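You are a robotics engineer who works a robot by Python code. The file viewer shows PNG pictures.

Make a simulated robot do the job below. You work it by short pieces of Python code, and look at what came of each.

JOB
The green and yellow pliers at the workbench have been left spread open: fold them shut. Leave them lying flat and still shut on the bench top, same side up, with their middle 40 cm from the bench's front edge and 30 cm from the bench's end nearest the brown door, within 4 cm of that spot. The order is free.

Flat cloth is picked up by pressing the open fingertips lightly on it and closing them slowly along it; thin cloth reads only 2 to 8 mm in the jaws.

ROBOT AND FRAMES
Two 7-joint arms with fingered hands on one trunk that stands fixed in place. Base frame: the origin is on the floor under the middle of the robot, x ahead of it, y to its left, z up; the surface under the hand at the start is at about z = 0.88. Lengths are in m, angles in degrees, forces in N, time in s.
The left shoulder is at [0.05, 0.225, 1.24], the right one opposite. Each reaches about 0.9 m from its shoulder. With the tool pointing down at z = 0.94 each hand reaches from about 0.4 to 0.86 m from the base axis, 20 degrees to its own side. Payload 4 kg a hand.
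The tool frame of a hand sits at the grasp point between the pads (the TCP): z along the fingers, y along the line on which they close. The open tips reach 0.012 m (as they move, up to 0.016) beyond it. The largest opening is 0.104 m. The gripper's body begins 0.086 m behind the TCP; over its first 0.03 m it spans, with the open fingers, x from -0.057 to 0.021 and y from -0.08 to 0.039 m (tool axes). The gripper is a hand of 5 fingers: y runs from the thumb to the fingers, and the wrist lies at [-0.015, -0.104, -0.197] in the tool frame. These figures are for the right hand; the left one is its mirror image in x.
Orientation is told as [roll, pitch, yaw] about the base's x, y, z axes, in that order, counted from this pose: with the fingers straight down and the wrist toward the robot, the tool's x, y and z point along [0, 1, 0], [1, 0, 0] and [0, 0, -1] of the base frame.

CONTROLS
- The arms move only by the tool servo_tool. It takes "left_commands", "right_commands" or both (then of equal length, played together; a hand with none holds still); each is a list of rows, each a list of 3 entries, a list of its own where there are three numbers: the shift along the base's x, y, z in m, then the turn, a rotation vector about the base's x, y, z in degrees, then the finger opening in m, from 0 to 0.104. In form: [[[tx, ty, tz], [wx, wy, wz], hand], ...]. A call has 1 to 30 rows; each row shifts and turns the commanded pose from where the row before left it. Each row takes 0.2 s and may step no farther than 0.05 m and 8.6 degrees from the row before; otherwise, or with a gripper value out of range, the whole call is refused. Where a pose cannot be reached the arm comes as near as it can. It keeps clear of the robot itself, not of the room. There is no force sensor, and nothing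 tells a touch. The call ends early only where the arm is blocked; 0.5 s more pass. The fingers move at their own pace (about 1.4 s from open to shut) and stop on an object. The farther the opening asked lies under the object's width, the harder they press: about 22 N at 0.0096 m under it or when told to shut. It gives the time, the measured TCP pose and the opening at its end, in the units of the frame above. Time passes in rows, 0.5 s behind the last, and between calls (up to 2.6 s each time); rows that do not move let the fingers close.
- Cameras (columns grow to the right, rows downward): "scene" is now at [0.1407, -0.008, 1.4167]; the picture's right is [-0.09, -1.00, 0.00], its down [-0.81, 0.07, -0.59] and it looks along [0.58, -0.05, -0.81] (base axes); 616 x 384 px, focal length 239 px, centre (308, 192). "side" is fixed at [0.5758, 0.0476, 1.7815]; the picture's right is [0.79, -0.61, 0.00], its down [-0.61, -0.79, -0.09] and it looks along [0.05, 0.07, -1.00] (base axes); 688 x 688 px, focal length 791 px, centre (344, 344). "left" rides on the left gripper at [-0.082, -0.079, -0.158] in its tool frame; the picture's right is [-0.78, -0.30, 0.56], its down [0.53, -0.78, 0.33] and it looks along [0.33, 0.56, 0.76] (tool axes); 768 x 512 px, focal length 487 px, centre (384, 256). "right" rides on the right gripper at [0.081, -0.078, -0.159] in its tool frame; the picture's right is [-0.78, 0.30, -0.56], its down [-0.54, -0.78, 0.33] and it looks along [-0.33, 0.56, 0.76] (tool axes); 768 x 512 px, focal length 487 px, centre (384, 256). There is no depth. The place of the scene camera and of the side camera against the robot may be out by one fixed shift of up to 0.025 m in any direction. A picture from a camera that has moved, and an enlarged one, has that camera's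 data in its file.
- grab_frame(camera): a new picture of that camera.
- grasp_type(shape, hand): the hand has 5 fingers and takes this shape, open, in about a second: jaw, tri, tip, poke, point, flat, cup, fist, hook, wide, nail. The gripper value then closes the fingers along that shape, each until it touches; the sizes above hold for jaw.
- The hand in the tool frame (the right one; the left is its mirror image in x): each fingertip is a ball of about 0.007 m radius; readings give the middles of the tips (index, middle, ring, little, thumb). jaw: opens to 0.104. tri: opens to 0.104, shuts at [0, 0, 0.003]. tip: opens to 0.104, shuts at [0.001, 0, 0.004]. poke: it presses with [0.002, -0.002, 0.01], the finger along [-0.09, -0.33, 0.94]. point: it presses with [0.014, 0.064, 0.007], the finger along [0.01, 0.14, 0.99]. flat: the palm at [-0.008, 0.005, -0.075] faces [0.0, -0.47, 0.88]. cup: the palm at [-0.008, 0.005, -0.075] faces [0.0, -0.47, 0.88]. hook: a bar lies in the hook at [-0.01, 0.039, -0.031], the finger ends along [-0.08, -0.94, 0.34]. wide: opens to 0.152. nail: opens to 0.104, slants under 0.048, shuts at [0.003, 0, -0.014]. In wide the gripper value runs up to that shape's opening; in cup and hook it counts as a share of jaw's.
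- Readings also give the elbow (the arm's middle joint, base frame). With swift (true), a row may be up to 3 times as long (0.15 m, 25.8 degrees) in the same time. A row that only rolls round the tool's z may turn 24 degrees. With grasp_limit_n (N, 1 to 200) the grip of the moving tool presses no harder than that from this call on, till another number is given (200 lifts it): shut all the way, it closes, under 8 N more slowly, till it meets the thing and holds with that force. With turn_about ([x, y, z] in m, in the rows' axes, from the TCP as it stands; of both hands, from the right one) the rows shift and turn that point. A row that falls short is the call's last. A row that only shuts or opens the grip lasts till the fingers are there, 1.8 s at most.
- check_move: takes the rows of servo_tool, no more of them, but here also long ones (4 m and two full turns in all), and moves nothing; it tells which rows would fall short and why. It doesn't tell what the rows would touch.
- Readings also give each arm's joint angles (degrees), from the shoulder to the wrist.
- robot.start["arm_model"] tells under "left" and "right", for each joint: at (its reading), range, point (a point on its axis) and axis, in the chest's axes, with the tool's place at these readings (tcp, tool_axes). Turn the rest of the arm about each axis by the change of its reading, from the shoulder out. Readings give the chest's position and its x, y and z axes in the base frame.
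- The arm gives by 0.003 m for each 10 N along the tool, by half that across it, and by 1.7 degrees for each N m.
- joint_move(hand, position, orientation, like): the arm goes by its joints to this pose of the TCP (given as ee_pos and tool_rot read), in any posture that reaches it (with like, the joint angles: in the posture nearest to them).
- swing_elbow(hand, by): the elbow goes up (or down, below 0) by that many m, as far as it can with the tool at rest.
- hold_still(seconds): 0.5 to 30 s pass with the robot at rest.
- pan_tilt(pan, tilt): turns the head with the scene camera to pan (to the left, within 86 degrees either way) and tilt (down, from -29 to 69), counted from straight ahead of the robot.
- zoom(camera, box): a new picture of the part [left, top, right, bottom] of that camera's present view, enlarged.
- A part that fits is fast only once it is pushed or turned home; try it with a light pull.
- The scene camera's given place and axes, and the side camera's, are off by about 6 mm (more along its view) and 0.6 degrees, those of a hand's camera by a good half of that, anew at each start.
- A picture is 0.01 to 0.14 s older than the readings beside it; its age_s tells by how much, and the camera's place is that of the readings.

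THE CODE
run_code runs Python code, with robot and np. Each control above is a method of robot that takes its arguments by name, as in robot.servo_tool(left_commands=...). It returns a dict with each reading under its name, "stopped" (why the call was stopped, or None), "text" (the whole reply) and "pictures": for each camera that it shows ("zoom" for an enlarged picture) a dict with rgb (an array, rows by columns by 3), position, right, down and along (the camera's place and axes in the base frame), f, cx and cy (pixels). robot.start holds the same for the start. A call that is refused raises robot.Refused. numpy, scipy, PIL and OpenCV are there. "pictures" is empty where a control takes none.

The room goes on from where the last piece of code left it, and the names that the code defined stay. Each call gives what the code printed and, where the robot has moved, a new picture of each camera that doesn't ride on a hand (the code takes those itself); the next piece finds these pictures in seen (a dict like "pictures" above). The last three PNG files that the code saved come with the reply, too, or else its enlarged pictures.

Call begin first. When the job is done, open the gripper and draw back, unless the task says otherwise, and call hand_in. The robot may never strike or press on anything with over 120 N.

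Request:
begin()

```text
The code runs in /workdir/runs/start0.
t: 0.0
left_ee_pos: [0.5125, 0.383, 1.0431]
left_tool_rot: [0.0, 0.0, 12.5]
left_finger_gap: 0.1034
left_shape: jaw
left_fingertips: [[-0.0056, 0.0579, 0.0038], [0.0107, 0.0587, 0.0042], [0.0284, 0.0598, 0.0007], [0.0431, 0.0567, -0.0189], [-0.0006, -0.0594, 0.0014]]
left_joint angles: [28.1, 58.2, -11.4, 117.5, 46.2, -91.9, 39.1]
left_elbow: [0.1589, 0.5198, 1.0825]
right_ee_pos: [0.6369, -0.1836, 1.1351]
right_tool_rot: [0.0, 0.0, 12.4]
right_finger_gap: 0.1035
right_shape: jaw
right_fingertips: [[0.0062, 0.0579, 0.0025], [-0.0113, 0.0589, 0.0037], [-0.028, 0.0593, -0.0008], [-0.043, 0.057, -0.0188], [-0.0001, -0.0591, 0.0017]]
right_joint angles: [68.5, 32.5, -41.0, 93.3, 50.5, -93.8, 26.8]
right_elbow: [0.3396, -0.4021, 1.1444]
chest position: [0.0013, -0.001, 1.2394]
chest axes: [[1.0, 0.0, 0.0], [0.0, 1.0, 0.0], [0.0, 0.0, 1.0]]
head pan, tilt: [-5.0, 54.1]
at 0 s; pictures: scene, side
```

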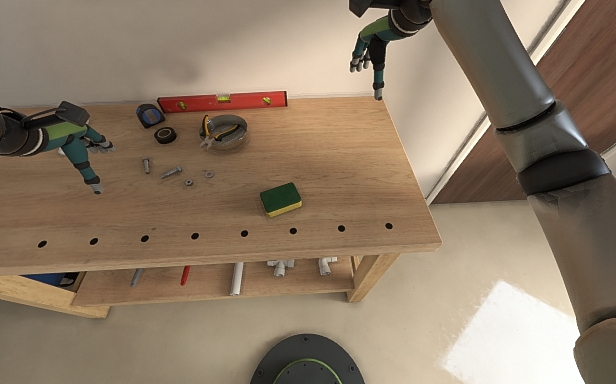

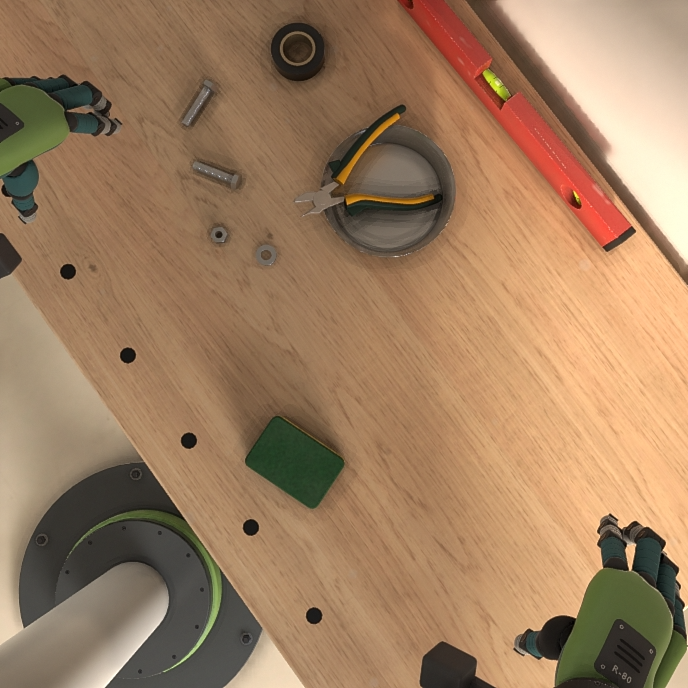

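```python
import numpy as np
from PIL import Image
print(robot.start.keys())
for k,p in robot.start['pictures'].items():
    print(k,{a:b for a,b in p.items() if a!='rgb'})
z=robot.zoom(camera='side',box=[280,90,470,280])
Image.fromarray(z['pictures']['zoom']['rgb']).save('z1.png')
print({a:b for a,b in z['pictures']['zoom'].items() if a!='rgb'})
z2=robot.zoom(camera='scene',box=[180,100,270,165])
Image.fromarray(z2['pictures']['zoom']['rgb']).save('z2.png')
print(robot.start['arm_model'])
```

```text
dict_keys(['stopped', 'text', 't', 'left_ee_pos', 'left_tool_rot', 'left_finger_gap', 'left_shape', 'left_fingertips', 'left_joint angles', 'left_elbow', 'right_ee_pos', 'right_tool_rot', 'right_finger_gap', 'right_shape', 'right_fingertips', 'right_joint angles', 'right_elbow', 'chest position', 'chest axes', 'head pan, tilt', 'pictures', 'arm_model'])
scene {'position': array([ 0.1407, -0.008 ,  1.4167]), 'right': array([-0.088 , -0.9961,  0.    ]), 'down': array([-0.8071,  0.0713, -0.5861]), 'along': array([ 0.5839, -0.0516, -0.8102]), 'f': 238.9, 'cx': 308.0, 'cy': 192.0, 'age_s': 0.039}
right {'position': array([ 0.5422, -0.1217,  1.2948]), 'right': array([ 0.4557, -0.694 ,  0.5574]), 'down': array([-0.6431, -0.6896, -0.3328]), 'along': array([ 0.6154, -0.2068, -0.7606]), 'f': 487.4, 'cx': 384.0, 'cy': 256.0, 'age_s': 0.047}
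left {'position': array([0.4529, 0.2862, 1.2023]), 'right': array([-0.1218, -0.8218, -0.5566]), 'down': array([-0.8742,  0.3544, -0.332 ]), 'along': array([ 0.4701,  0.4461, -0.7615]), 'f': 487.4, 'cx': 384.0, 'cy': 256.0, 'age_s': 0.049}
side {'position': array([0.5758, 0.0476, 1.7815]), 'right': array([ 0.7901, -0.613 ,  0.    ]), 'down': array([-0.6107, -0.7872, -0.0853]), 'along': array([ 0.0523,  0.0674, -0.9964]), 'f': 791.2, 'cx': 344.0, 'cy': 344.0, 'age_s': 0.038}
{'position': array([0.5758, 0.0476, 1.7815]), 'right': array([ 0.7901, -0.613 ,  0.    ]), 'down': array([-0.6107, -0.7872, -0.0853]), 'along': array([ 0.0523,  0.0674, -0.9964]), 'f': 2865.1, 'cx': 231.7, 'cy': 919.7, 'age_s': 0.038}
{'left': {'at': [28.12, 58.15, -11.43, 117.5, 46.22, -91.87, 39.06], 'range': [[-66.0, 170.0], [-23.0, 147.0], [-147.0, 147.0], [2.0, 144.0], [-164.0, 164.0], [-115.0, 115.0], [-172.0, 172.0]], 'point': [[0.05, 0.155, 0.0], [0.05, 0.225, 0.0], [0.0761, 0.3142, -0.0489], [0.1559, 0.5202, -0.1566], [0.2453, 0.4831, -0.1099], [0.4074, 0.3743, 0.0007], [0.4397, 0.3814, -0.0432]], 'axis': [[0.0, -1.0, 0.0], [0.882, 0.0, 0.4713], [-0.2487, -0.8495, 0.4654], [0.2176, -0.5172, -0.8278], [-0.7224, 0.485, -0.4929], [-0.3234, -0.867, -0.3792], [-0.5873, -0.1303, 0.7988]], 'slides': [False, False, False, False, False, False, False], 'tcp': [0.5126, 0.3823, -0.1966], 'tool_axes': [[-0.2165, 0.9763, 0.0001], [0.9763, 0.2165, -0.0003], [-0.0003, 0.0001, -1.0]]}, 'right': {'at': [68.53, 32.54, -41.04, 93.31, 50.48, -93.84, 26.78], 'range': [[-66.0, 170.0], [-23.0, 147.0], [-147.0, 147.0], [2.0, 144.0], [-164.0, 164.0], [-115.0, 115.0], [-172.0, 172.0]], 'point': [[0.05, -0.155, 0.0], [0.05, -0.225, 0.0], [0.1324, -0.2815, -0.0324], [0.3367, -0.4022, -0.0966], [0.412, -0.3507, -0.0398], [0.5373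, -0.2197, 0.0925], [0.5696, -0.2126, 0.0485]], 'axis': [[0.0, -1.0, 0.0], [-0.3661, 0.0, -0.9306], [0.7844, -0.538, -0.3086], [-0.1372, -0.6358, 0.7595], [0.5585, 0.5836, 0.5895], [0.5438, -0.7942, 0.2711], [0.5876, 0.1296, -0.7987]], 'slides': [False, False, False, False, False, False, False], 'tcp': [0.6361, -0.1826, -0.1048], 'tool_axes': [[-0.2154, 0.9765, 0.0], [0.9765, 0.2154, -0.0002], [-0.0001, 0.0, -1.0]]}}
at 0 s; pictures: z1.png, z2.png
```

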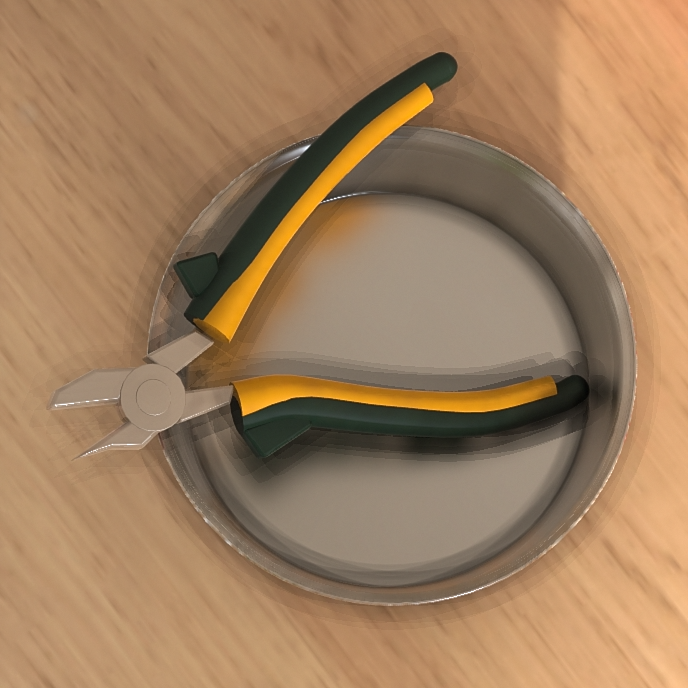

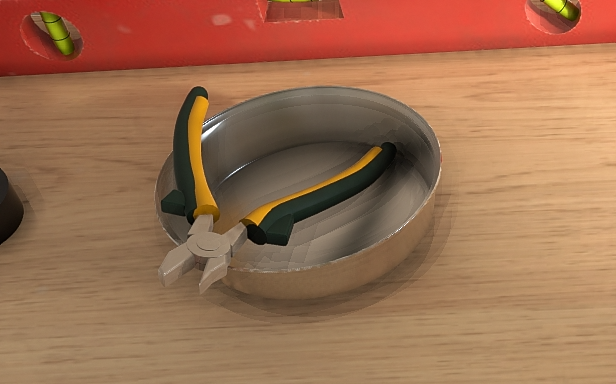

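```python
def ray(p,u,v):
    d=p['along']+p['right']*(u-p['cx'])/p['f']+p['down']*(v-p['cy'])/p['f']
    return np.array(p['position']),d/np.linalg.norm(d)
def onz(p,u,v,z):
    o,d=ray(p,u,v); return o+d*(z-o[2])/d[2]
def tri(*obs):
    A=np.zeros((3,3));b=np.zeros(3);R=[]
    for p,u,v in obs:
        o,d=ray(p,u,v);M=np.eye(3)-np.outer(d,d);A+=M;b+=M@o;R.append((o,M))
    x=np.linalg.solve(A,b)
    return x,[float(np.linalg.norm(M@(x-o))) for o,M in R]
def proj(p,X):
    d=np.array(X)-p['position'];zz=d@p['along']
    return np.array([p['cx']+p['f']*(d@p['right'])/zz,p['cy']+p['f']*(d@p['down'])/zz])
np.set_printoptions(precision=4,suppress=True)
S0=robot.start['pictures']
zs=z['pictures']['zoom'];zc=z2['pictures']['zoom']
for n,a,b in [('pivot',(153,397),(208,243)),('tipA',(443,66),(198,92)),('tipB',(577,388),(388,150)),('jaw1',(52,405),(163,285)),('jaw2',(76,458),(201,292))]:
    print(n,tri((zs,*a),(zc,*b)))
for n,a,b in [('hole',(68,271),(94,241)),('hole',(127,355),(145,238)),('hole',(189,440),(194,236)),('hole',(251,527),(244,233)),('hole',(314,615),(293,231)),('washer',(266,254),(209,174)),('nut',(219,234),(188,182))]:
    print(n,tri((S0['side'],*a),(S0['scene'],*b)))
for n,a in [('frontright',(442,243)),('backright',(381,95)),('frontleft',(0,270))]:
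    print(n,onz(S0['scene'],*a,0.88))
Image.fromarray(S0['left']['rgb']).save('l.png');Image.fromarray(S0['right']['rgb']).save('r.png')
```

```text
pivot (array([0.6993, 0.2417, 0.9335]), [0.002933826740278676, 0.002933826740278673])
tipA (array([0.8343, 0.2708, 0.9256]), [0.003156608925231533, 0.0031566089252314743])
tipB (array([0.8117, 0.1706, 0.8964]), [0.0030839761993422285, 0.0030839761993423126])
jaw1 (array([0.6739, 0.2597, 0.9307]), [0.0023017313473562917, 0.0023017313473561417])
jaw2 (array([0.6701, 0.2424, 0.9281]), [0.0029039235605427417, 0.002903923560542736])
hole (array([0.4084, 0.3819, 0.9456]), [0.040805205679268305, 0.040805205679268])
hole (array([0.4056, 0.2733, 0.9489]), [0.04442589060189508, 0.04442589060189506])
hole (array([0.4042, 0.1679, 0.9478]), [0.050210484142898144, 0.05021048414289817])
hole (array([0.4048, 0.0612, 0.9422]), [0.05306805777670634, 0.0530680577767063])
hole (array([ 0.4062, -0.048 ,  0.9276]), [0.05486168605603912, 0.05486168605603905])
washer (array([0.6165, 0.2434, 0.8813]), [0.002598063743494405, 0.002598063743494476])
nut (array([0.5876, 0.2949, 0.886 ]), [0.0016880293016847798, 0.0016880293016846306])
frontright [ 0.3486 -0.3495  0.88  ]
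backright [ 0.9705 -0.369   0.88  ]
frontleft [0.3732 0.665  0.88  ]
at 0 s; pictures: l.png, r.png
```

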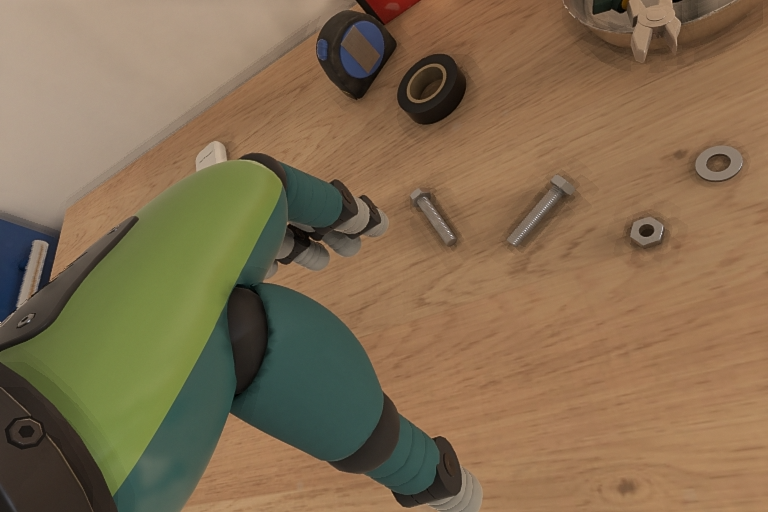

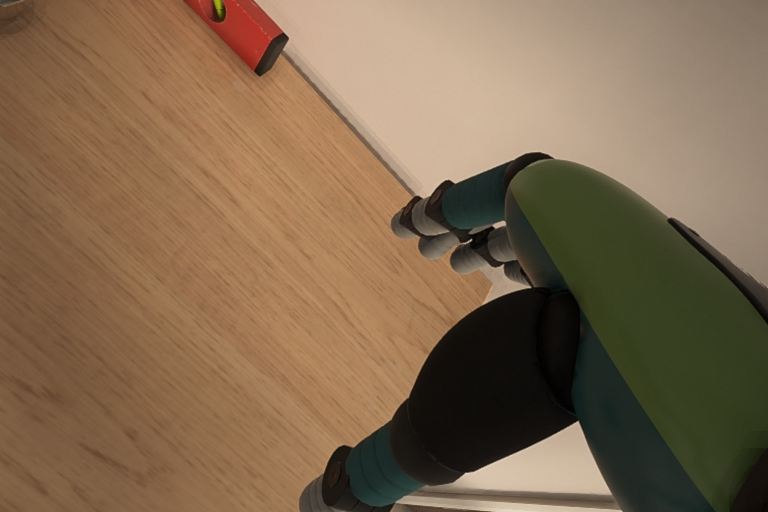

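```python
from scipy.spatial.transform import Rotation as Rot
from scipy.optimize import least_squares
AM=robot.start['arm_model'];CH=np.array(robot.start['chest position'])
R0=np.array([[0,1,0],[1,0,0],[0,0,-1.]]).T
def rpy2R(r): return Rot.from_euler('xyz',r,degrees=True).as_matrix()@R0
def R2rpy(R): return Rot.from_matrix(R@R0.T).as_euler('xyz',degrees=True)
def fk(h,q,full=False):
    m=AM[h];R=np.eye(3);t=np.zeros(3);pts=[]
    for i in range(7):
        a=np.array(m['axis'][i]);a=a/np.linalg.norm(a);p=np.array(m['point'][i])
        pts.append(R@p+t+CH)
        Ri=Rot.from_rotvec(a*np.radians(q[i]-m['at'][i])).as_matrix()
        t=R@(p-Ri@p)+t;R=R@Ri
    P=R@np.array(m['tcp'])+t+CH;RR=R@np.array(m['tool_axes']).T
    return (P,RR,pts) if full else (P,RR)
def ik(h,P,R,q0=None,w=0.0002):
    m=AM[h];lo,hi=np.array(m['range']).T
    q0=np.array(m['at'] if q0 is None else q0,float)
    def f(q):
        p,r=fk(h,q)
        return np.r_[(p-P)*100,Rot.from_matrix(r@R.T).as_rotvec()*20,(q-q0)*w]
    s=least_squares(f,np.clip(q0,lo+2.1,hi-2.1),bounds=(lo+2,hi-2))
    return s.x,np.linalg.norm(s.fun[:3])*10,np.degrees(np.linalg.norm(s.fun[3:6])/20)
def Rz(a): return Rot.from_euler('z',a,degrees=True).as_matrix()
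def Ry(a): return Rot.from_euler('y',a,degrees=True).as_matrix()
def Rx(a): return Rot.from_euler('x',a,degrees=True).as_matrix()
P=np.array([0.75,0.23,0.915])
for yaw in [-110,-100,-90,-80,-70,50,60,70,80,90]:
    for tilt in [0,10,20]:
        R=Ry(-tilt)@Rz(yaw)@R0
        q,e,ea=ik('left',P,R)
        print(yaw,tilt,np.round(q),round(e,1),round(ea,1))
print(onz(S0['side'],295,462,0.91))
```

```text
-110 0 [  79.   10.  -61.    7.   95.  -86. -117.] 37.6 12.0
-110 10 [  79.   11.  -62.    7.   96.  -83. -122.] 22.1 7.0
-110 20 [  78.   11.  -61.    7.   98.  -79. -127.] 6.8 2.1
-100 0 [  78.   11.  -59.    7.   95.  -83. -109.] 30.7 9.8
-100 10 [  78.   11.  -58.    7.   96.  -80. -114.] 15.6 4.9
-100 20 [  76.   11.  -34.    7.   74.  -78. -121.] 0.7 0.2
-90 0 [  78.   11.  -57.    7.   95.  -79. -101.] 23.3 7.4
-90 10 [  77.   12.  -55.    7.   96.  -76. -107.] 8.5 2.7
-90 20 [  65.   14.  -19.   29.   62.  -78. -104.] 0.0 0.0
-80 0 [ 78.  12. -56.   7.  95. -76. -93.] 15.5 4.9
-80 10 [  76.   11.  -32.    7.   74.  -74. -100.] 0.9 0.3
-80 20 [ 59.  17. -20.  40.  64. -74. -92.] 0.0 0.0
-70 0 [ 77.  12. -54.   7.  93. -72. -85.] 7.4 2.3
-70 10 [ 64.  15. -19.  31.  61. -74. -81.] 0.0 0.0
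-70 20 [ 54.  19. -21.  48.  65. -68. -80.] 0.0 0.0
50 0 [ 61.  10. -41.  49.   5. -86.  71.] 0.0 0.0
50 10 [ 54.  13. -40.  60.  -1. -83.  77.] 0.0 0.0
50 20 [ 48.  15. -38.  68.  -9. -78.  84.] 0.0 0.0
60 0 [ 64.   7. -42.  41.   3. -88.  80.] 0.0 0.0
60 10 [ 57.  10. -40.  55.  -2. -87.  86.] 0.0 0.0
60 20 [ 50.  13. -39.  64.  -9. -83.  92.] 0.0 0.0
70 0 [ 68.   3. -43.  30.   4. -89.  88.] 0.0 0.0
70 10 [ 60.   8. -41.  48.  -3. -90.  94.] 0.0 0.0
70 20 [ 53.  10. -39.  59.  -9. -87. 100.] 0.0 0.0
80 0 [ 77.  -6. -45.   7.   5. -83.  95.] 1.5 0.5
80 10 [ 63.   4. -42.  40.  -1. -92. 102.] 0.0 0.0
80 20 [ 56.   8. -39.  53.  -8. -91. 108.] 0.0 0.0
90 0 [ 76.  -7. -22.   7. -17. -87. 102.] 9.7 3.0
90 10 [ 69.   0. -43.  27.   1. -92. 110.] 0.0 0.0
90 20 [ 59.   5. -39.  46.  -6. -94. 116.] 0.0 0.0
[0.5    0.0372 0.91  ]
at 0 s; pictures: none, as the robot has not moved
```

```python
ST={k:v for k,v in robot.start.items() if k!='pictures'}
GAP={'left':0.104,'right':0.104}
def upd(r):
    for k,v in r.items():
        if k not in('pictures',): ST[k]=v
    return r
def pose(h): return np.array(ST[h+'_ee_pos']),rpy2R(ST[h+'_tool_rot'])
def rows_to(h,P=None,R=None,gap=None,step=0.03,astep=7,start=None):
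    p0,r0=pose(h) if start is None else start
    P=p0 if P is None else np.array(P,float);R=r0 if R is None else R
    d=P-p0;w=np.degrees(Rot.from_matrix(R@r0.T).as_rotvec())
    n=int(max(1,np.ceil(np.linalg.norm(d)/step),np.ceil(np.linalg.norm(w)/astep)))
    g=GAP[h] if gap is None else gap
    return [[list(map(float,d/n)),list(map(float,w/n)),float(g)] for _ in range(n)]
def send(h,rows,**kw):
    for i in range(0,len(rows),30):
        r=upd(robot.servo_tool(**{h+'_commands':rows[i:i+30]},**kw))
        if r['stopped']:
            print('STOPPED',r['stopped']);break
    GAP[h]=rows[-1][2]
    print(h,'pos',ST[h+'_ee_pos'],'rot',ST[h+'_tool_rot'],'gap',ST[h+'_finger_gap'],'q',ST[h+'_joint angles'])
    return r
def move(h,P=None,R=None,gap=None,step=0.03,astep=7,**kw):
    return send(h,rows_to(h,P,R,gap,step,astep),**kw)
def grab(c,name=None):
    r=robot.grab_frame(camera=c);p=r['pictures'][c]
    if name: Image.fromarray(p['rgb']).save(name)
    return p
def zoom(c,box,name=None):
    p=robot.zoom(camera=c,box=[int(b) for b in box])['pictures']['zoom']
    if name: Image.fromarray(p['rgb']).save(name)
    return p
V={}
def snap(tag,cams):
    V[tag]={'st':dict(ST)}
    for c in cams: V[tag][c]=grab(c)
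    return V[tag]
V['0']=dict(S0);V['0']['st']=dict(ST)
rows=rows_to('left',[0.60,0.27,1.05],rpy2R([0,0,12.5]))
print(robot.check_move(left_commands=rows)['text'])
r=send('left',rows)
print(r['pictures'].keys())
s=snap('1',['left','side','scene'])
Image.fromarray(s['left']['rgb']).save('l.png')
```

```text
every row is in reach
left fingertips at the last pose, as now bent (base frame): [[0.658, 0.276, 1.047], [0.655, 0.293, 1.046], [0.653, 0.31, 1.05], [0.646, 0.324, 1.069], [0.542, 0.256, 1.048]]
left pos [0.6003, 0.2696, 1.0484] rot [0.1, 0.1, 12.5] gap 0.1034 q [49.0, 37.5, -30.1, 104.7, 32.4, -99.5, 42.0]
dict_keys([])
at 2 s; pictures: scene, side, l.png
```

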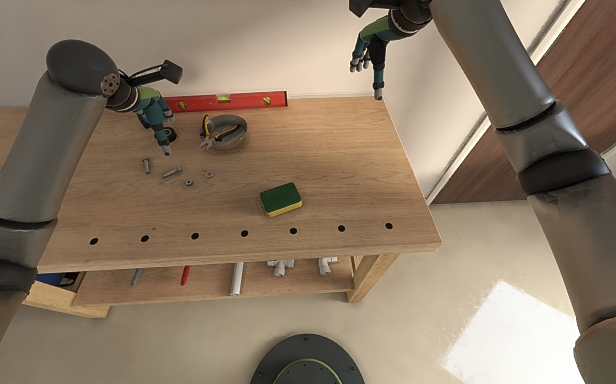

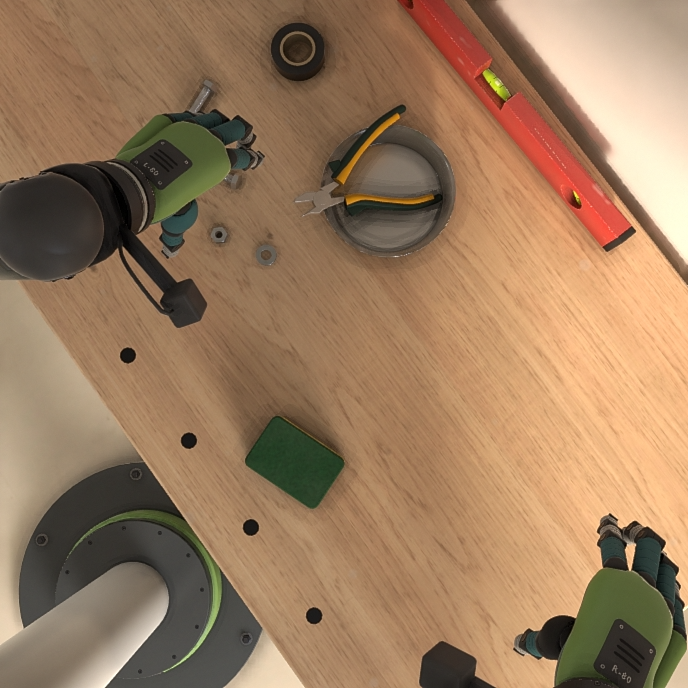

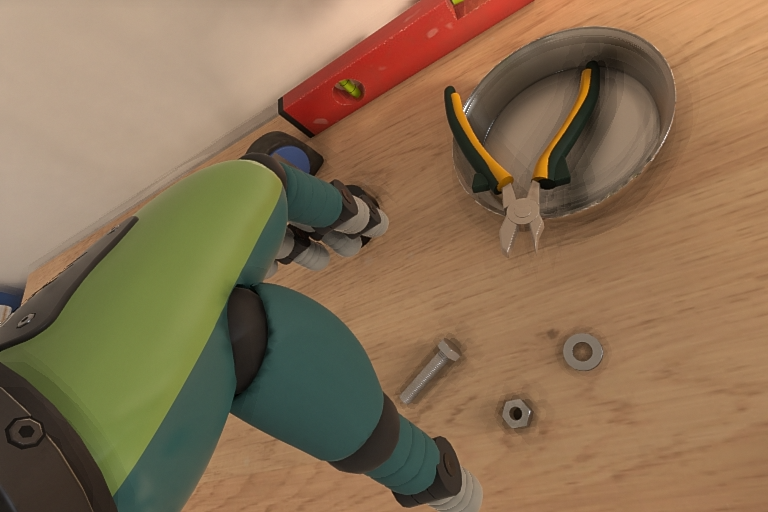

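```python
def go(h,P=None,R=None,gap=None,step=0.03,astep=7,**kw):
    rows=rows_to(h,P,R,gap,step,astep)
    t=robot.check_move(**{h+'_commands':rows[:30]})['text']
    if 'every row is in reach' not in t:
        print(t);raise Exception('not in reach')
    return send(h,rows,**kw)
go('left',[0.60,0.16,1.03],rpy2R([0,0,20]))
s=snap('2',['left','side','scene'])
Image.fromarray(s['left']['rgb']).save('l2.png')
go('left',[0.69,0.30,1.03],rpy2R([0,0,60]))
s=snap('3',['left','side','scene'])
Image.fromarray(s['left']['rgb']).save('l3.png')
```

```text
left pos [0.5991, 0.1594, 1.0323] rot [0.0, -0.1, 20.0] gap 0.1034 q [52.0, 23.1, -39.5, 102.9, 19.4, -108.2, 56.0]
left pos [0.6916, 0.3002, 1.0293] rot [0.1, 0.1, 60.1] gap 0.1036 q [61.6, 20.9, -35.9, 70.8, 7.2, -108.3, 71.2]
at 4 s; pictures: scene, side, l2.png, l3.png
```

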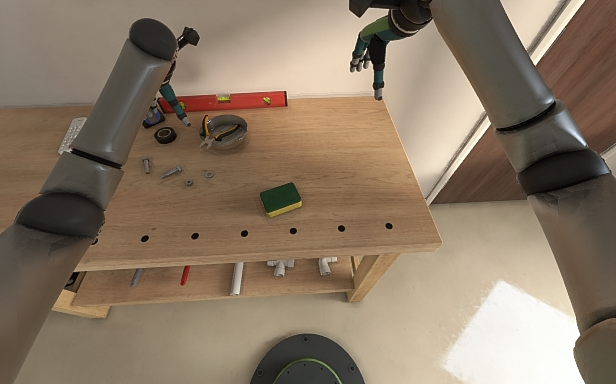

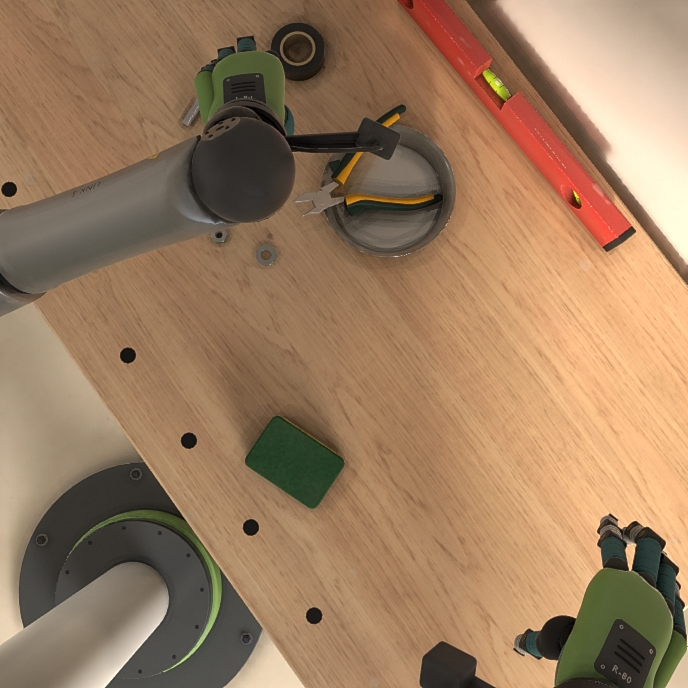

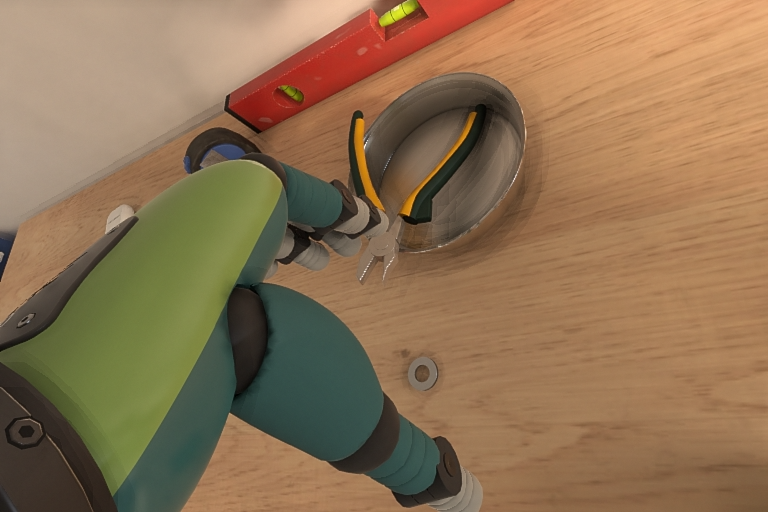

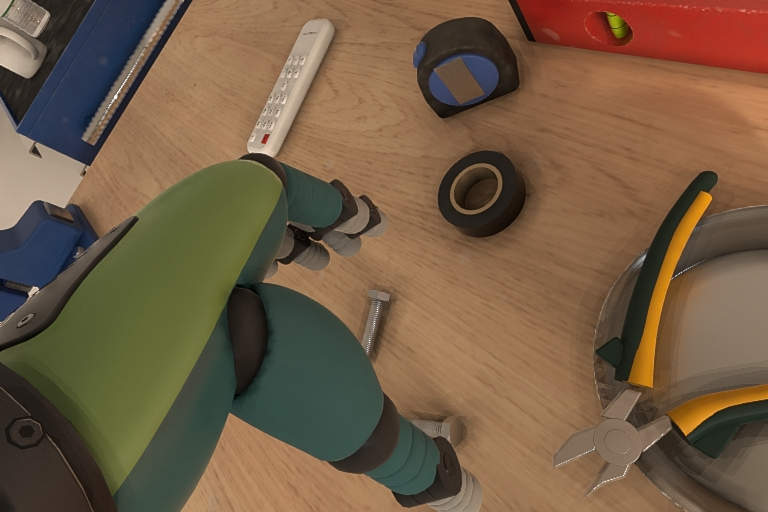

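```python
go('left',[0.73,0.22,1.01],rpy2R([0,0,65]))
s=snap('4',['left','side','scene'])
Image.fromarray(s['left']['rgb']).save('l4.png')
L=lambda t:V[t]['left']
obs={'pivot':[('1',523,211),('2',382,244),('3',618,441),('0',657,14)],
'tipA':[('1',450,92),('2',358,116),('3',708,180)],
'tipB':[('1',593,67),('2',480,110)],
'washer':[('0',718,163),('1',583,351),('2',422,373)],
'nut':[('0',646,231),('1',516,413)],
'jaw2':[('1',536,251),('2',384,280),('3',587,495)]}
for k,o in obs.items():
    print(k,tri(*[(L(t),u,v) for t,u,v in o]))
```

```text
left pos [0.729, 0.2205, 1.0101] rot [0.0, 0.1, 64.9] gap 0.1036 q [67.4, 7.3, -38.5, 51.8, 1.8, -104.4, 79.1]
pivot (array([0.7028, 0.2317, 0.9312]), [0.001435856231774796, 0.0005543220085211714, 0.002991860576537434, 0.0022840434735734044])
tipA (array([0.8384, 0.2622, 0.921 ]), [0.0016185718184342076, 0.0005798334848976871, 0.00128129788448559])
tipB (array([0.8083, 0.1595, 0.9015]), [0.0007161563184463426, 0.0007161563184463321])
washer (array([0.6182, 0.2312, 0.8816]), [0.000832637437528347, 0.000735324500202518, 0.001336139513428941])
nut (array([0.5895, 0.282 , 0.8852]), [4.440592784225385e-05, 4.4405927842121344e-05])
jaw2 (array([0.6751, 0.2326, 0.928 ]), [0.0021829767276786193, 0.001480230339946976, 0.0013459581002446444])
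at 6 s; pictures: scene, side, l4.png
```

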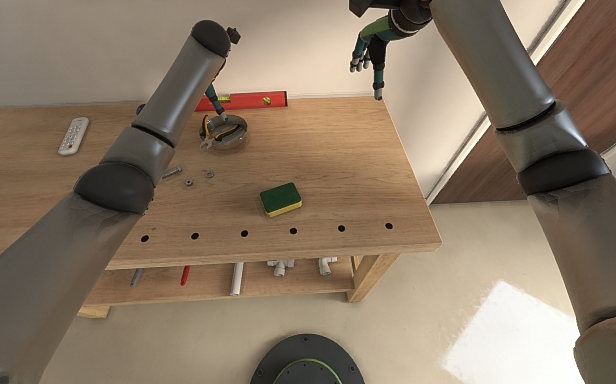

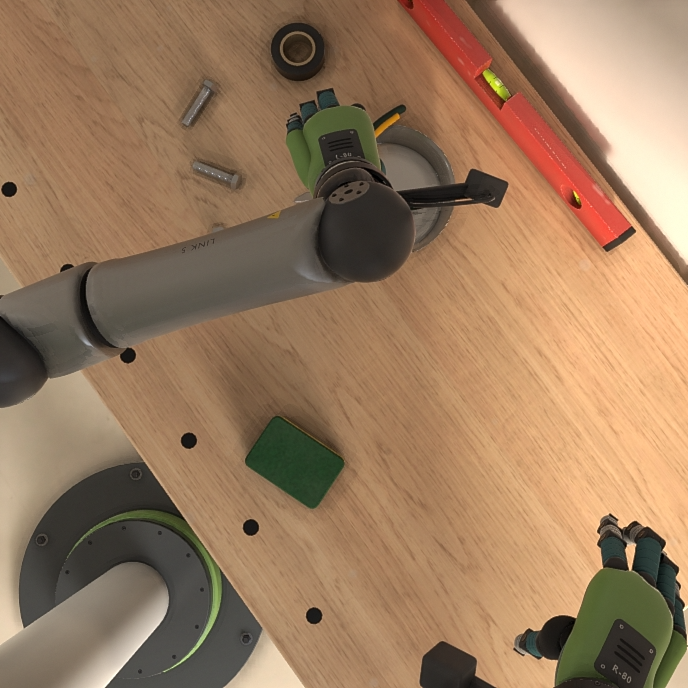

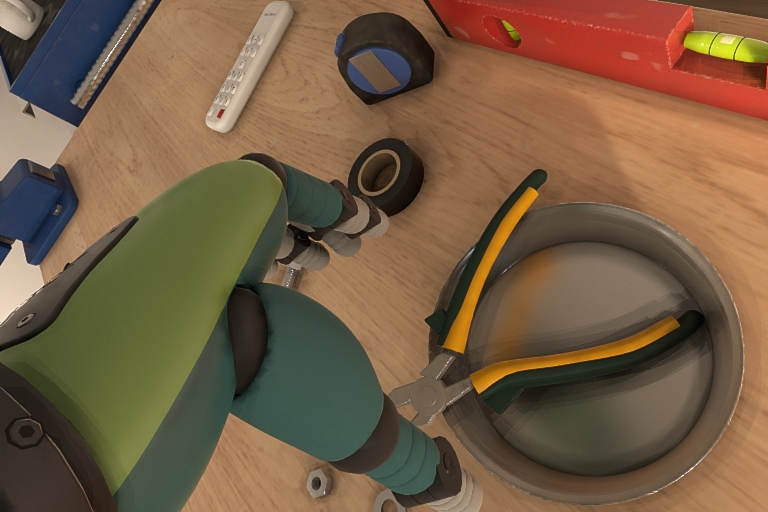

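```python
import cv2
def crop(p,box,sc,name=None,marks=None,grid=20):
    l,t,r,b=box
    im=cv2.resize(np.ascontiguousarray(p['rgb'][t:b,l:r]),None,fx=sc,fy=sc,interpolation=cv2.INTER_CUBIC)
    if grid:
        for x in range((l//grid+1)*grid,r,grid):
            cv2.line(im,(int((x-l)*sc),0),(int((x-l)*sc),8),(255,255,255),1);cv2.putText(im,str(x),(int((x-l)*sc)-12,20),0,0.35,(255,255,255),1)
        for y in range((t//grid+1)*grid,b,grid):
            cv2.line(im,(0,int((y-t)*sc)),(8,int((y-t)*sc)),(255,255,255),1);cv2.putText(im,str(y),(10,int((y-t)*sc)+4),0,0.35,(255,255,255),1)
    for m in (marks or []):
        u,v=m[:2];c=m[2] if len(m)>2 else (255,0,0)
        cv2.circle(im,(int((u-l)*sc),int((v-t)*sc)),3,c,-1)
    if name: Image.fromarray(im).save(name)
    return im
crop(L('1'),(430,20,690,280),4,'c1.png')
crop(L('3'),(520,160,768,512),3,'c3.png')
crop(L('4'),(370,150,760,512),3,'c4.png');
```

```text
at 6 s; pictures: c1.png, c3.png, c4.png
```

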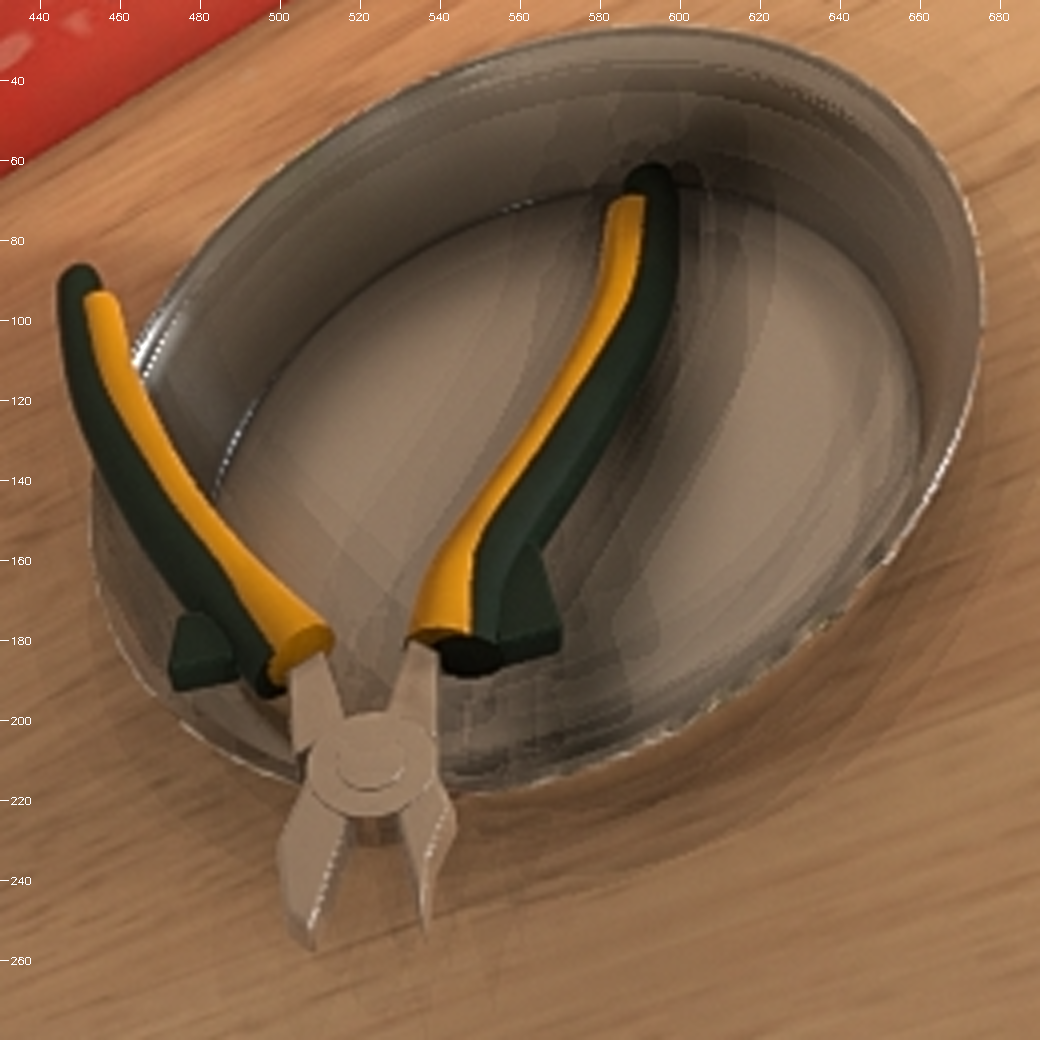

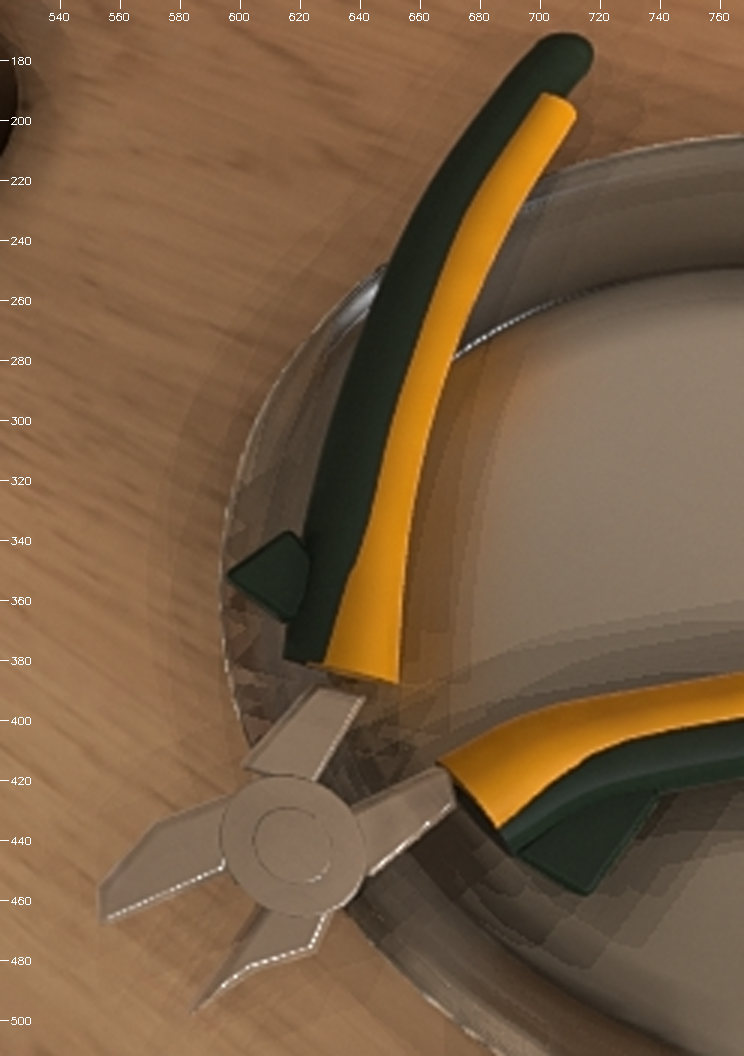

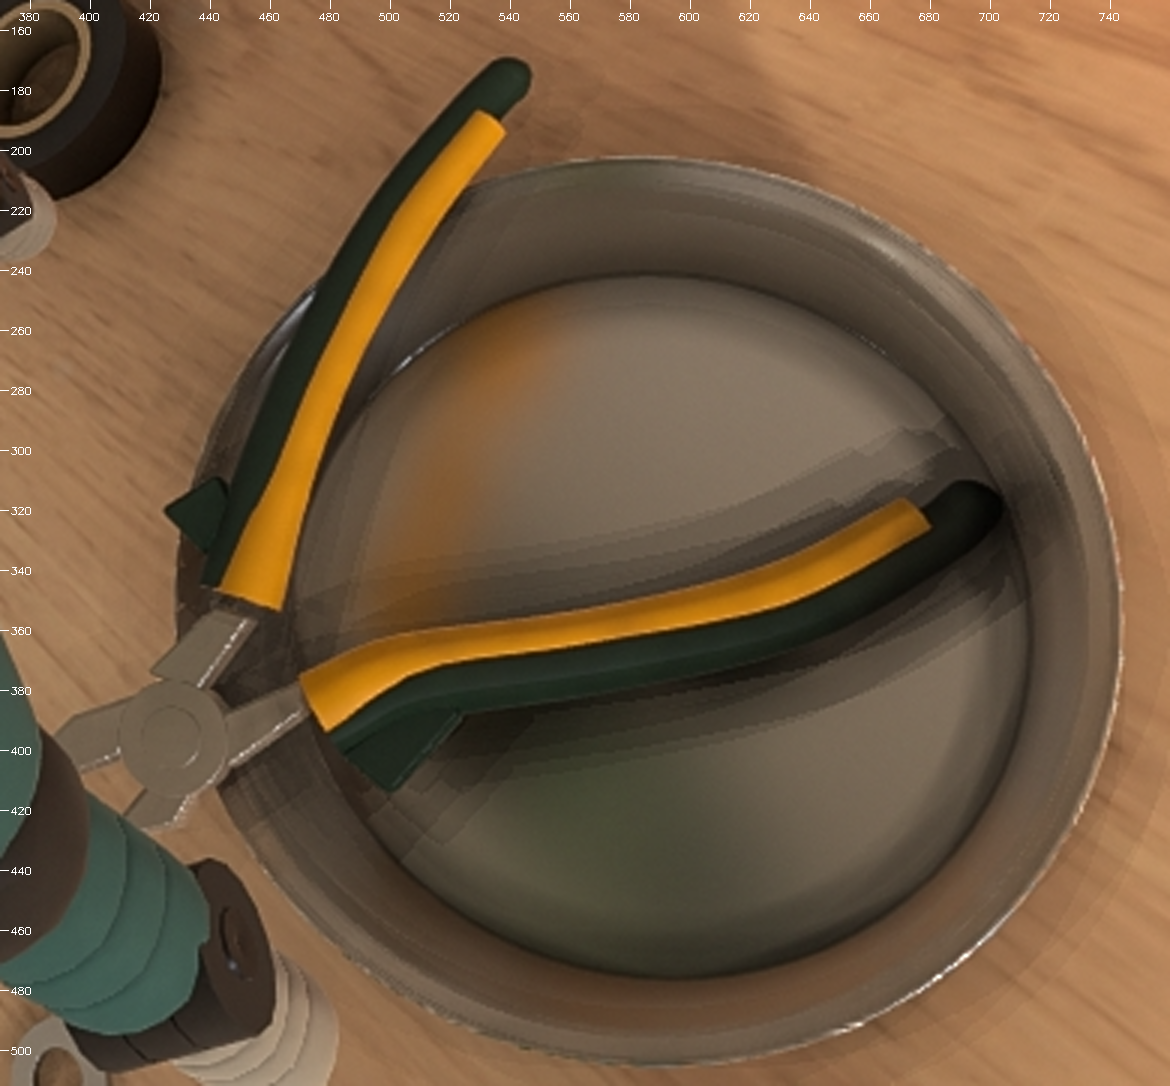

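```python
c1=lambda u,v:(L('1'),'left',430+u/4,20+v/4,1.0)
c3=lambda u,v:(L('3'),'left',520+u/3,160+v/3,1.2)
c4=lambda u,v:(L('4'),'left',370+u/3,150+v/3,1.2)
l0=lambda u,v:(L('0'),'left',u,v,1.5)
l1=lambda u,v:(L('1'),'left',u,v,1.5)
l2=lambda u,v:(L('2'),'left',u,v,1.5)
l3=lambda u,v:(L('3'),'left',u,v,1.5)
l4=lambda u,v:(L('4'),'left',u,v,1.5)
sz=lambda u,v:(zs,'side',u,v,2.5)
sd=lambda u,v:(S0['side'],'side',u,v,1.0)
cz=lambda u,v:(zc,'scene',u,v,3)
sc=lambda u,v:(S0['scene'],'scene',u,v,1.0)
OB={'pivot':[c1(370,762),c3(293,845),c4(172,740),sz(153,397),cz(208,243),l0(657,14),l2(382,244)],
'tipA':[c1(79,285),c3(567,58),c4(508,80),sz(443,66),cz(198,95),l2(358,116)],
'tipB':[c1(655,185),c4(972,508),sz(575,390),cz(388,150),l2(480,110)],
'jaw1':[c1(313,948),c3(103,920),sz(51,407),cz(164,287)],
'jaw2':[c1(427,935),c3(192,1012),sz(74,460),cz(201,293)],
'gA':[c1(170,675),c3(228,575),c4(165,512),sz(175,265)],
'gB':[c1(560,640),c3(587,893),c4(392,790),sz(265,456)],
'yA':[c1(85,297),c3(543,94),c4(478,111),sz(425,83)],
'yB':[c1(645,197),c4(930,525),sz(556,393)],
'washer':[l0(718.5,163),l1(583,351.5),l2(422.5,373.5),sd(266.5,254.5),sc(209.5,174)],
'nut':[l0(647,231),l1(516,413),l4(316,483),sd(219,234.5),sc(188.5,182)],
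'tape':[l0(427,82),l3(476,188),l4(379,173),sd(297,48),sc(164.5,132.5)],
'h1':[sd(68,271.5),sc(145,238.5)],'h2':[sd(127.5,355.5),sc(194.5,236)],'h3':[sd(189,440.5),sc(244.5,233.5)],'h4':[sd(251,527.5),sc(293,231)],'h5':[sd(314,615.5),sc(341.5,228.5)],'h0':[sd(9,189),sc(94,241.5)],
}
names=list(OB)
def corr(p,x):
    M=np.array([p['right'],p['down'],p['along']]).T
    M2=M@Rot.from_rotvec(np.radians(x[3:6])).as_matrix()
    q=dict(p);q['position']=np.array(p['position'])+M@x[:3];q['right'],q['down'],q['along']=M2.T
    return q
def cams(x):
    return {'left':x[0:6],'side':x[6:12],'scene':x[12:18]},x[18:21]
def cp(p,c,x):
    C,sh=cams(x);q=corr(p,C[c])
    if c in('side','scene'): q['position']=q['position']+sh
    return q
def res(x):
    r=[]
    for i,n in enumerate(names):
        X=x[21+3*i:24+3*i]
        for p,c,u,v,s in OB[n]: r+=list((proj(cp(p,c,x),X)-[u,v])/s)
    r+=list(x[0:3]/0.003)+list(x[3:6]/0.35)+list(x[6:9]/0.005)+list(x[9:12]/0.5)+list(x[12:15]/0.005)+list(x[15:18]/0.5)+list(x[18:21]/0.012)
    zz=[x[21+3*names.index(n)+2] for n in names if n[0]=='h']+[x[21+3*names.index('washer')+2]-0.003]
    r+=list((np.array(zz)-np.mean(zz))/0.001)
    return np.array(r)
x0=np.r_[np.zeros(21),np.concatenate([tri(*[(p,u,v) for p,c,u,v,s in OB[n]])[0] for n in names])]
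sol=least_squares(res,x0,x_scale=np.r_[[.003]*3,[.3]*3,[.003]*3,[.3]*3,[.003]*3,[.3]*3,[.003]*(len(x0)-18)]);X=sol.x
print(np.sqrt(np.mean(sol.fun**2)),cams(X))
PT={n:X[21+3*i:24+3*i] for i,n in enumerate(names)}
for n in names: print(n,PT[n])
C=lambda p,c:cp(p,c,X)
rim=[c4(*a) for a in [(650,157),(900,222),(1124,640),(1000,950),(650,1065),(400,995),(180,560),(260,355)]]+[c1(*a) for a in [(650,27),(985,310),(890,560),(600,770),(92,540),(330,135),(880,100)]]+[sz(*a) for a in [(636,365),(400,605),(430,126),(230,182),(200,512)]]
def rr(y): return [np.linalg.norm(onz(C(p,c),u,v,y[2])[:2]-y[:2])-y[3] for p,c,u,v,s in rim]
s_=least_squares(rr,[0.77,0.2,0.92,0.07]);print('rim',s_.x,np.round(s_.fun,4));DISH=s_.x
fl=[c4(*a) for a in [(650,275),(1030,630),(660,978),(400,855),(900,365),(450,330)]]+[c1(*a) for a in [(520,205),(920,440),(250,415),(800,228)]]
def rr(y): return [np.linalg.norm(onz(C(p,c),u,v,y[2])[:2]-y[:2])-y[3] for p,c,u,v,s in fl]
s_=least_squares(rr,[0.77,0.2,0.89,0.06]);print('floor',s_.x,np.round(s_.fun,4))
P_,R_=np.array(V['4']['st']['left_ee_pos']),rpy2R(V['4']['st']['left_tool_rot'])
for t in V['4']['st']['left_fingertips']: print(proj(L('4'),P_+R_@t),proj(C(L('4'),'left'),P_+R_@t))
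```

```text
0.3350231952859949 ({'left': array([-0.0038,  0.0035,  0.0011, -0.0356, -0.0994, -0.1058]), 'side': array([ 0.0003,  0.0004,  0.001 , -0.3079,  0.0349,  0.0896]), 'scene': array([ 0.    , -0.0006, -0.0001,  0.0844, -0.082 , -0.1527])}, array([ 0.0027, -0.0027, -0.0035]))
pivot [0.6986 0.2358 0.9339]
tipA [0.8325 0.2649 0.9248]
tipB [0.8085 0.1648 0.8994]
jaw1 [0.672  0.2527 0.9327]
jaw2 [0.6686 0.2361 0.9298]
gA [0.7288 0.2635 0.9354]
gB [0.7158 0.2044 0.9181]
yA [0.8234 0.2633 0.9298]
yB [0.8021 0.167  0.9046]
washer [0.6159 0.2364 0.8818]
nut [0.5868 0.2869 0.888 ]
tape [0.7889 0.4008 0.8998]
h1 [0.4247 0.3612 0.879 ]
h2 [0.4209 0.2421 0.879 ]
h3 [0.4182 0.1222 0.8789]
h4 [0.4147 0.0026 0.8789]
h5 [ 0.4115 -0.1169  0.8789]
h0 [0.4278 0.481  0.8789]
rim [0.7645 0.2027 0.9199 0.0748] [-0.0003  0.0006 -0.0004  0.0015 -0.0003  0.0004  0.0001 -0.0009  0.0002
 -0.0002 -0.0001  0.0001  0.0001  0.0005 -0.001  -0.0006 -0.      0.0001
  0.0003 -0.0002]
floor [0.7644 0.2029 0.8924 0.0627] [-0.0005  0.0001  0.0006 -0.0007 -0.0001  0.0001  0.0005  0.0005  0.0005
 -0.0009]
[367.3101 231.6623] [376.4331 223.6091]
[341.0276 249.7859] [349.7742 241.98  ]
[308.4779 265.451 ] [316.9261 257.7787]
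[257.6364 274.2128] [266.2564 266.1029]
[451.3047 506.617 ] [463.913  497.3964]
at 6 s; pictures: none, as the robot has not moved
```

```python
go('right',[0.52,-0.42,1.13],rpy2R([0,0,0]))
go('left',[0.72,0.20,1.03],rpy2R([0,0,50]))
ims=[]
for sh in ['tri','tip','jaw']:
    r=upd(robot.grasp_type(shape=sh,hand='left'));print(sh,r['left_finger_gap'],r['left_fingertips'])
    r=send('left',[[[0,0,0],[0,0,0],0.036]]*2);print(r['left_fingertips'])
    a=grab('left')['rgb'];b=zoom('scene',[170,40,270,160])['rgb']
    b=cv2.resize(b,(int(b.shape[1]*512/b.shape[0]),512))
    Image.fromarray(np.hstack([a,b])).save(sh+'.png')
```

```text
right pos [0.5199, -0.418, 1.1308] rot [-0.1, 0.0, 0.1] gap 0.1038 q [44.7, 69.5, -18.7, 108.7, 67.4, -87.0, 23.9]
left pos [0.721, 0.1989, 1.0308] rot [-0.4, -0.3, 49.9] gap 0.1036 q [65.5, 11.3, -40.6, 64.1, 7.3, -103.4, 69.7]
tri 0.1021 [[-0.0085, 0.0581, 0.0024], [0.0089, 0.0588, 0.0035], [0.025, -0.0067, -0.0528], [0.0368, -0.0085, -0.0574], [-0.0006, -0.0594, 0.0014]]
left pos [0.7211, 0.1991, 1.0304] rot [-0.4, -0.2, 49.9] gap 0.0371 q [65.5, 11.3, -40.5, 64.0, 7.4, -103.4, 69.8]
[[-0.0091, 0.0251, 0.0044], [0.0089, 0.0247, 0.0026], [0.0253, -0.0074, -0.0559], [0.0375, -0.0078, -0.0619], [0.0008, -0.0257, 0.0024]]
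tip 0.0919 [[0.0001, 0.0578, 0.0017], [0.0088, -0.0041, -0.0448], [0.0253, -0.0074, -0.0559], [0.0364, -0.0078, -0.0604], [0.0, -0.058, 0.0021]]
left pos [0.7211, 0.1991, 1.0304] rot [-0.4, -0.2, 49.9] gap 0.0356 q [65.5, 11.3, -40.5, 64.0, 7.4, -103.4, 69.8]
[[0.0007, 0.0252, 0.0041], [0.0089, -0.004, -0.0473], [0.0255, -0.0072, -0.0551], [0.036, -0.0074, -0.0615], [0.0003, -0.0259, 0.0032]]
jaw 0.0936 [[-0.0047, 0.0588, 0.0039], [0.0114, 0.0564, 0.0049], [0.0276, 0.0516, 0.001], [0.0458, 0.0469, -0.0139], [0.0004, -0.0585, 0.0012]]
left pos [0.7211, 0.1991, 1.0304] rot [-0.4, -0.2, 49.9] gap 0.0362 q [65.5, 11.3, -40.5, 64.0, 7.4, -103.4, 69.8]
[[-0.0064, 0.0238, 0.0043], [0.0114, 0.0254, 0.0045], [0.0273, 0.0251, 0.001], [0.0422, 0.0274, -0.0116], [0.0003, -0.026, 0.0027]]
at 18 s; pictures: scene, side, tri.png, tip.png, jaw.png
```

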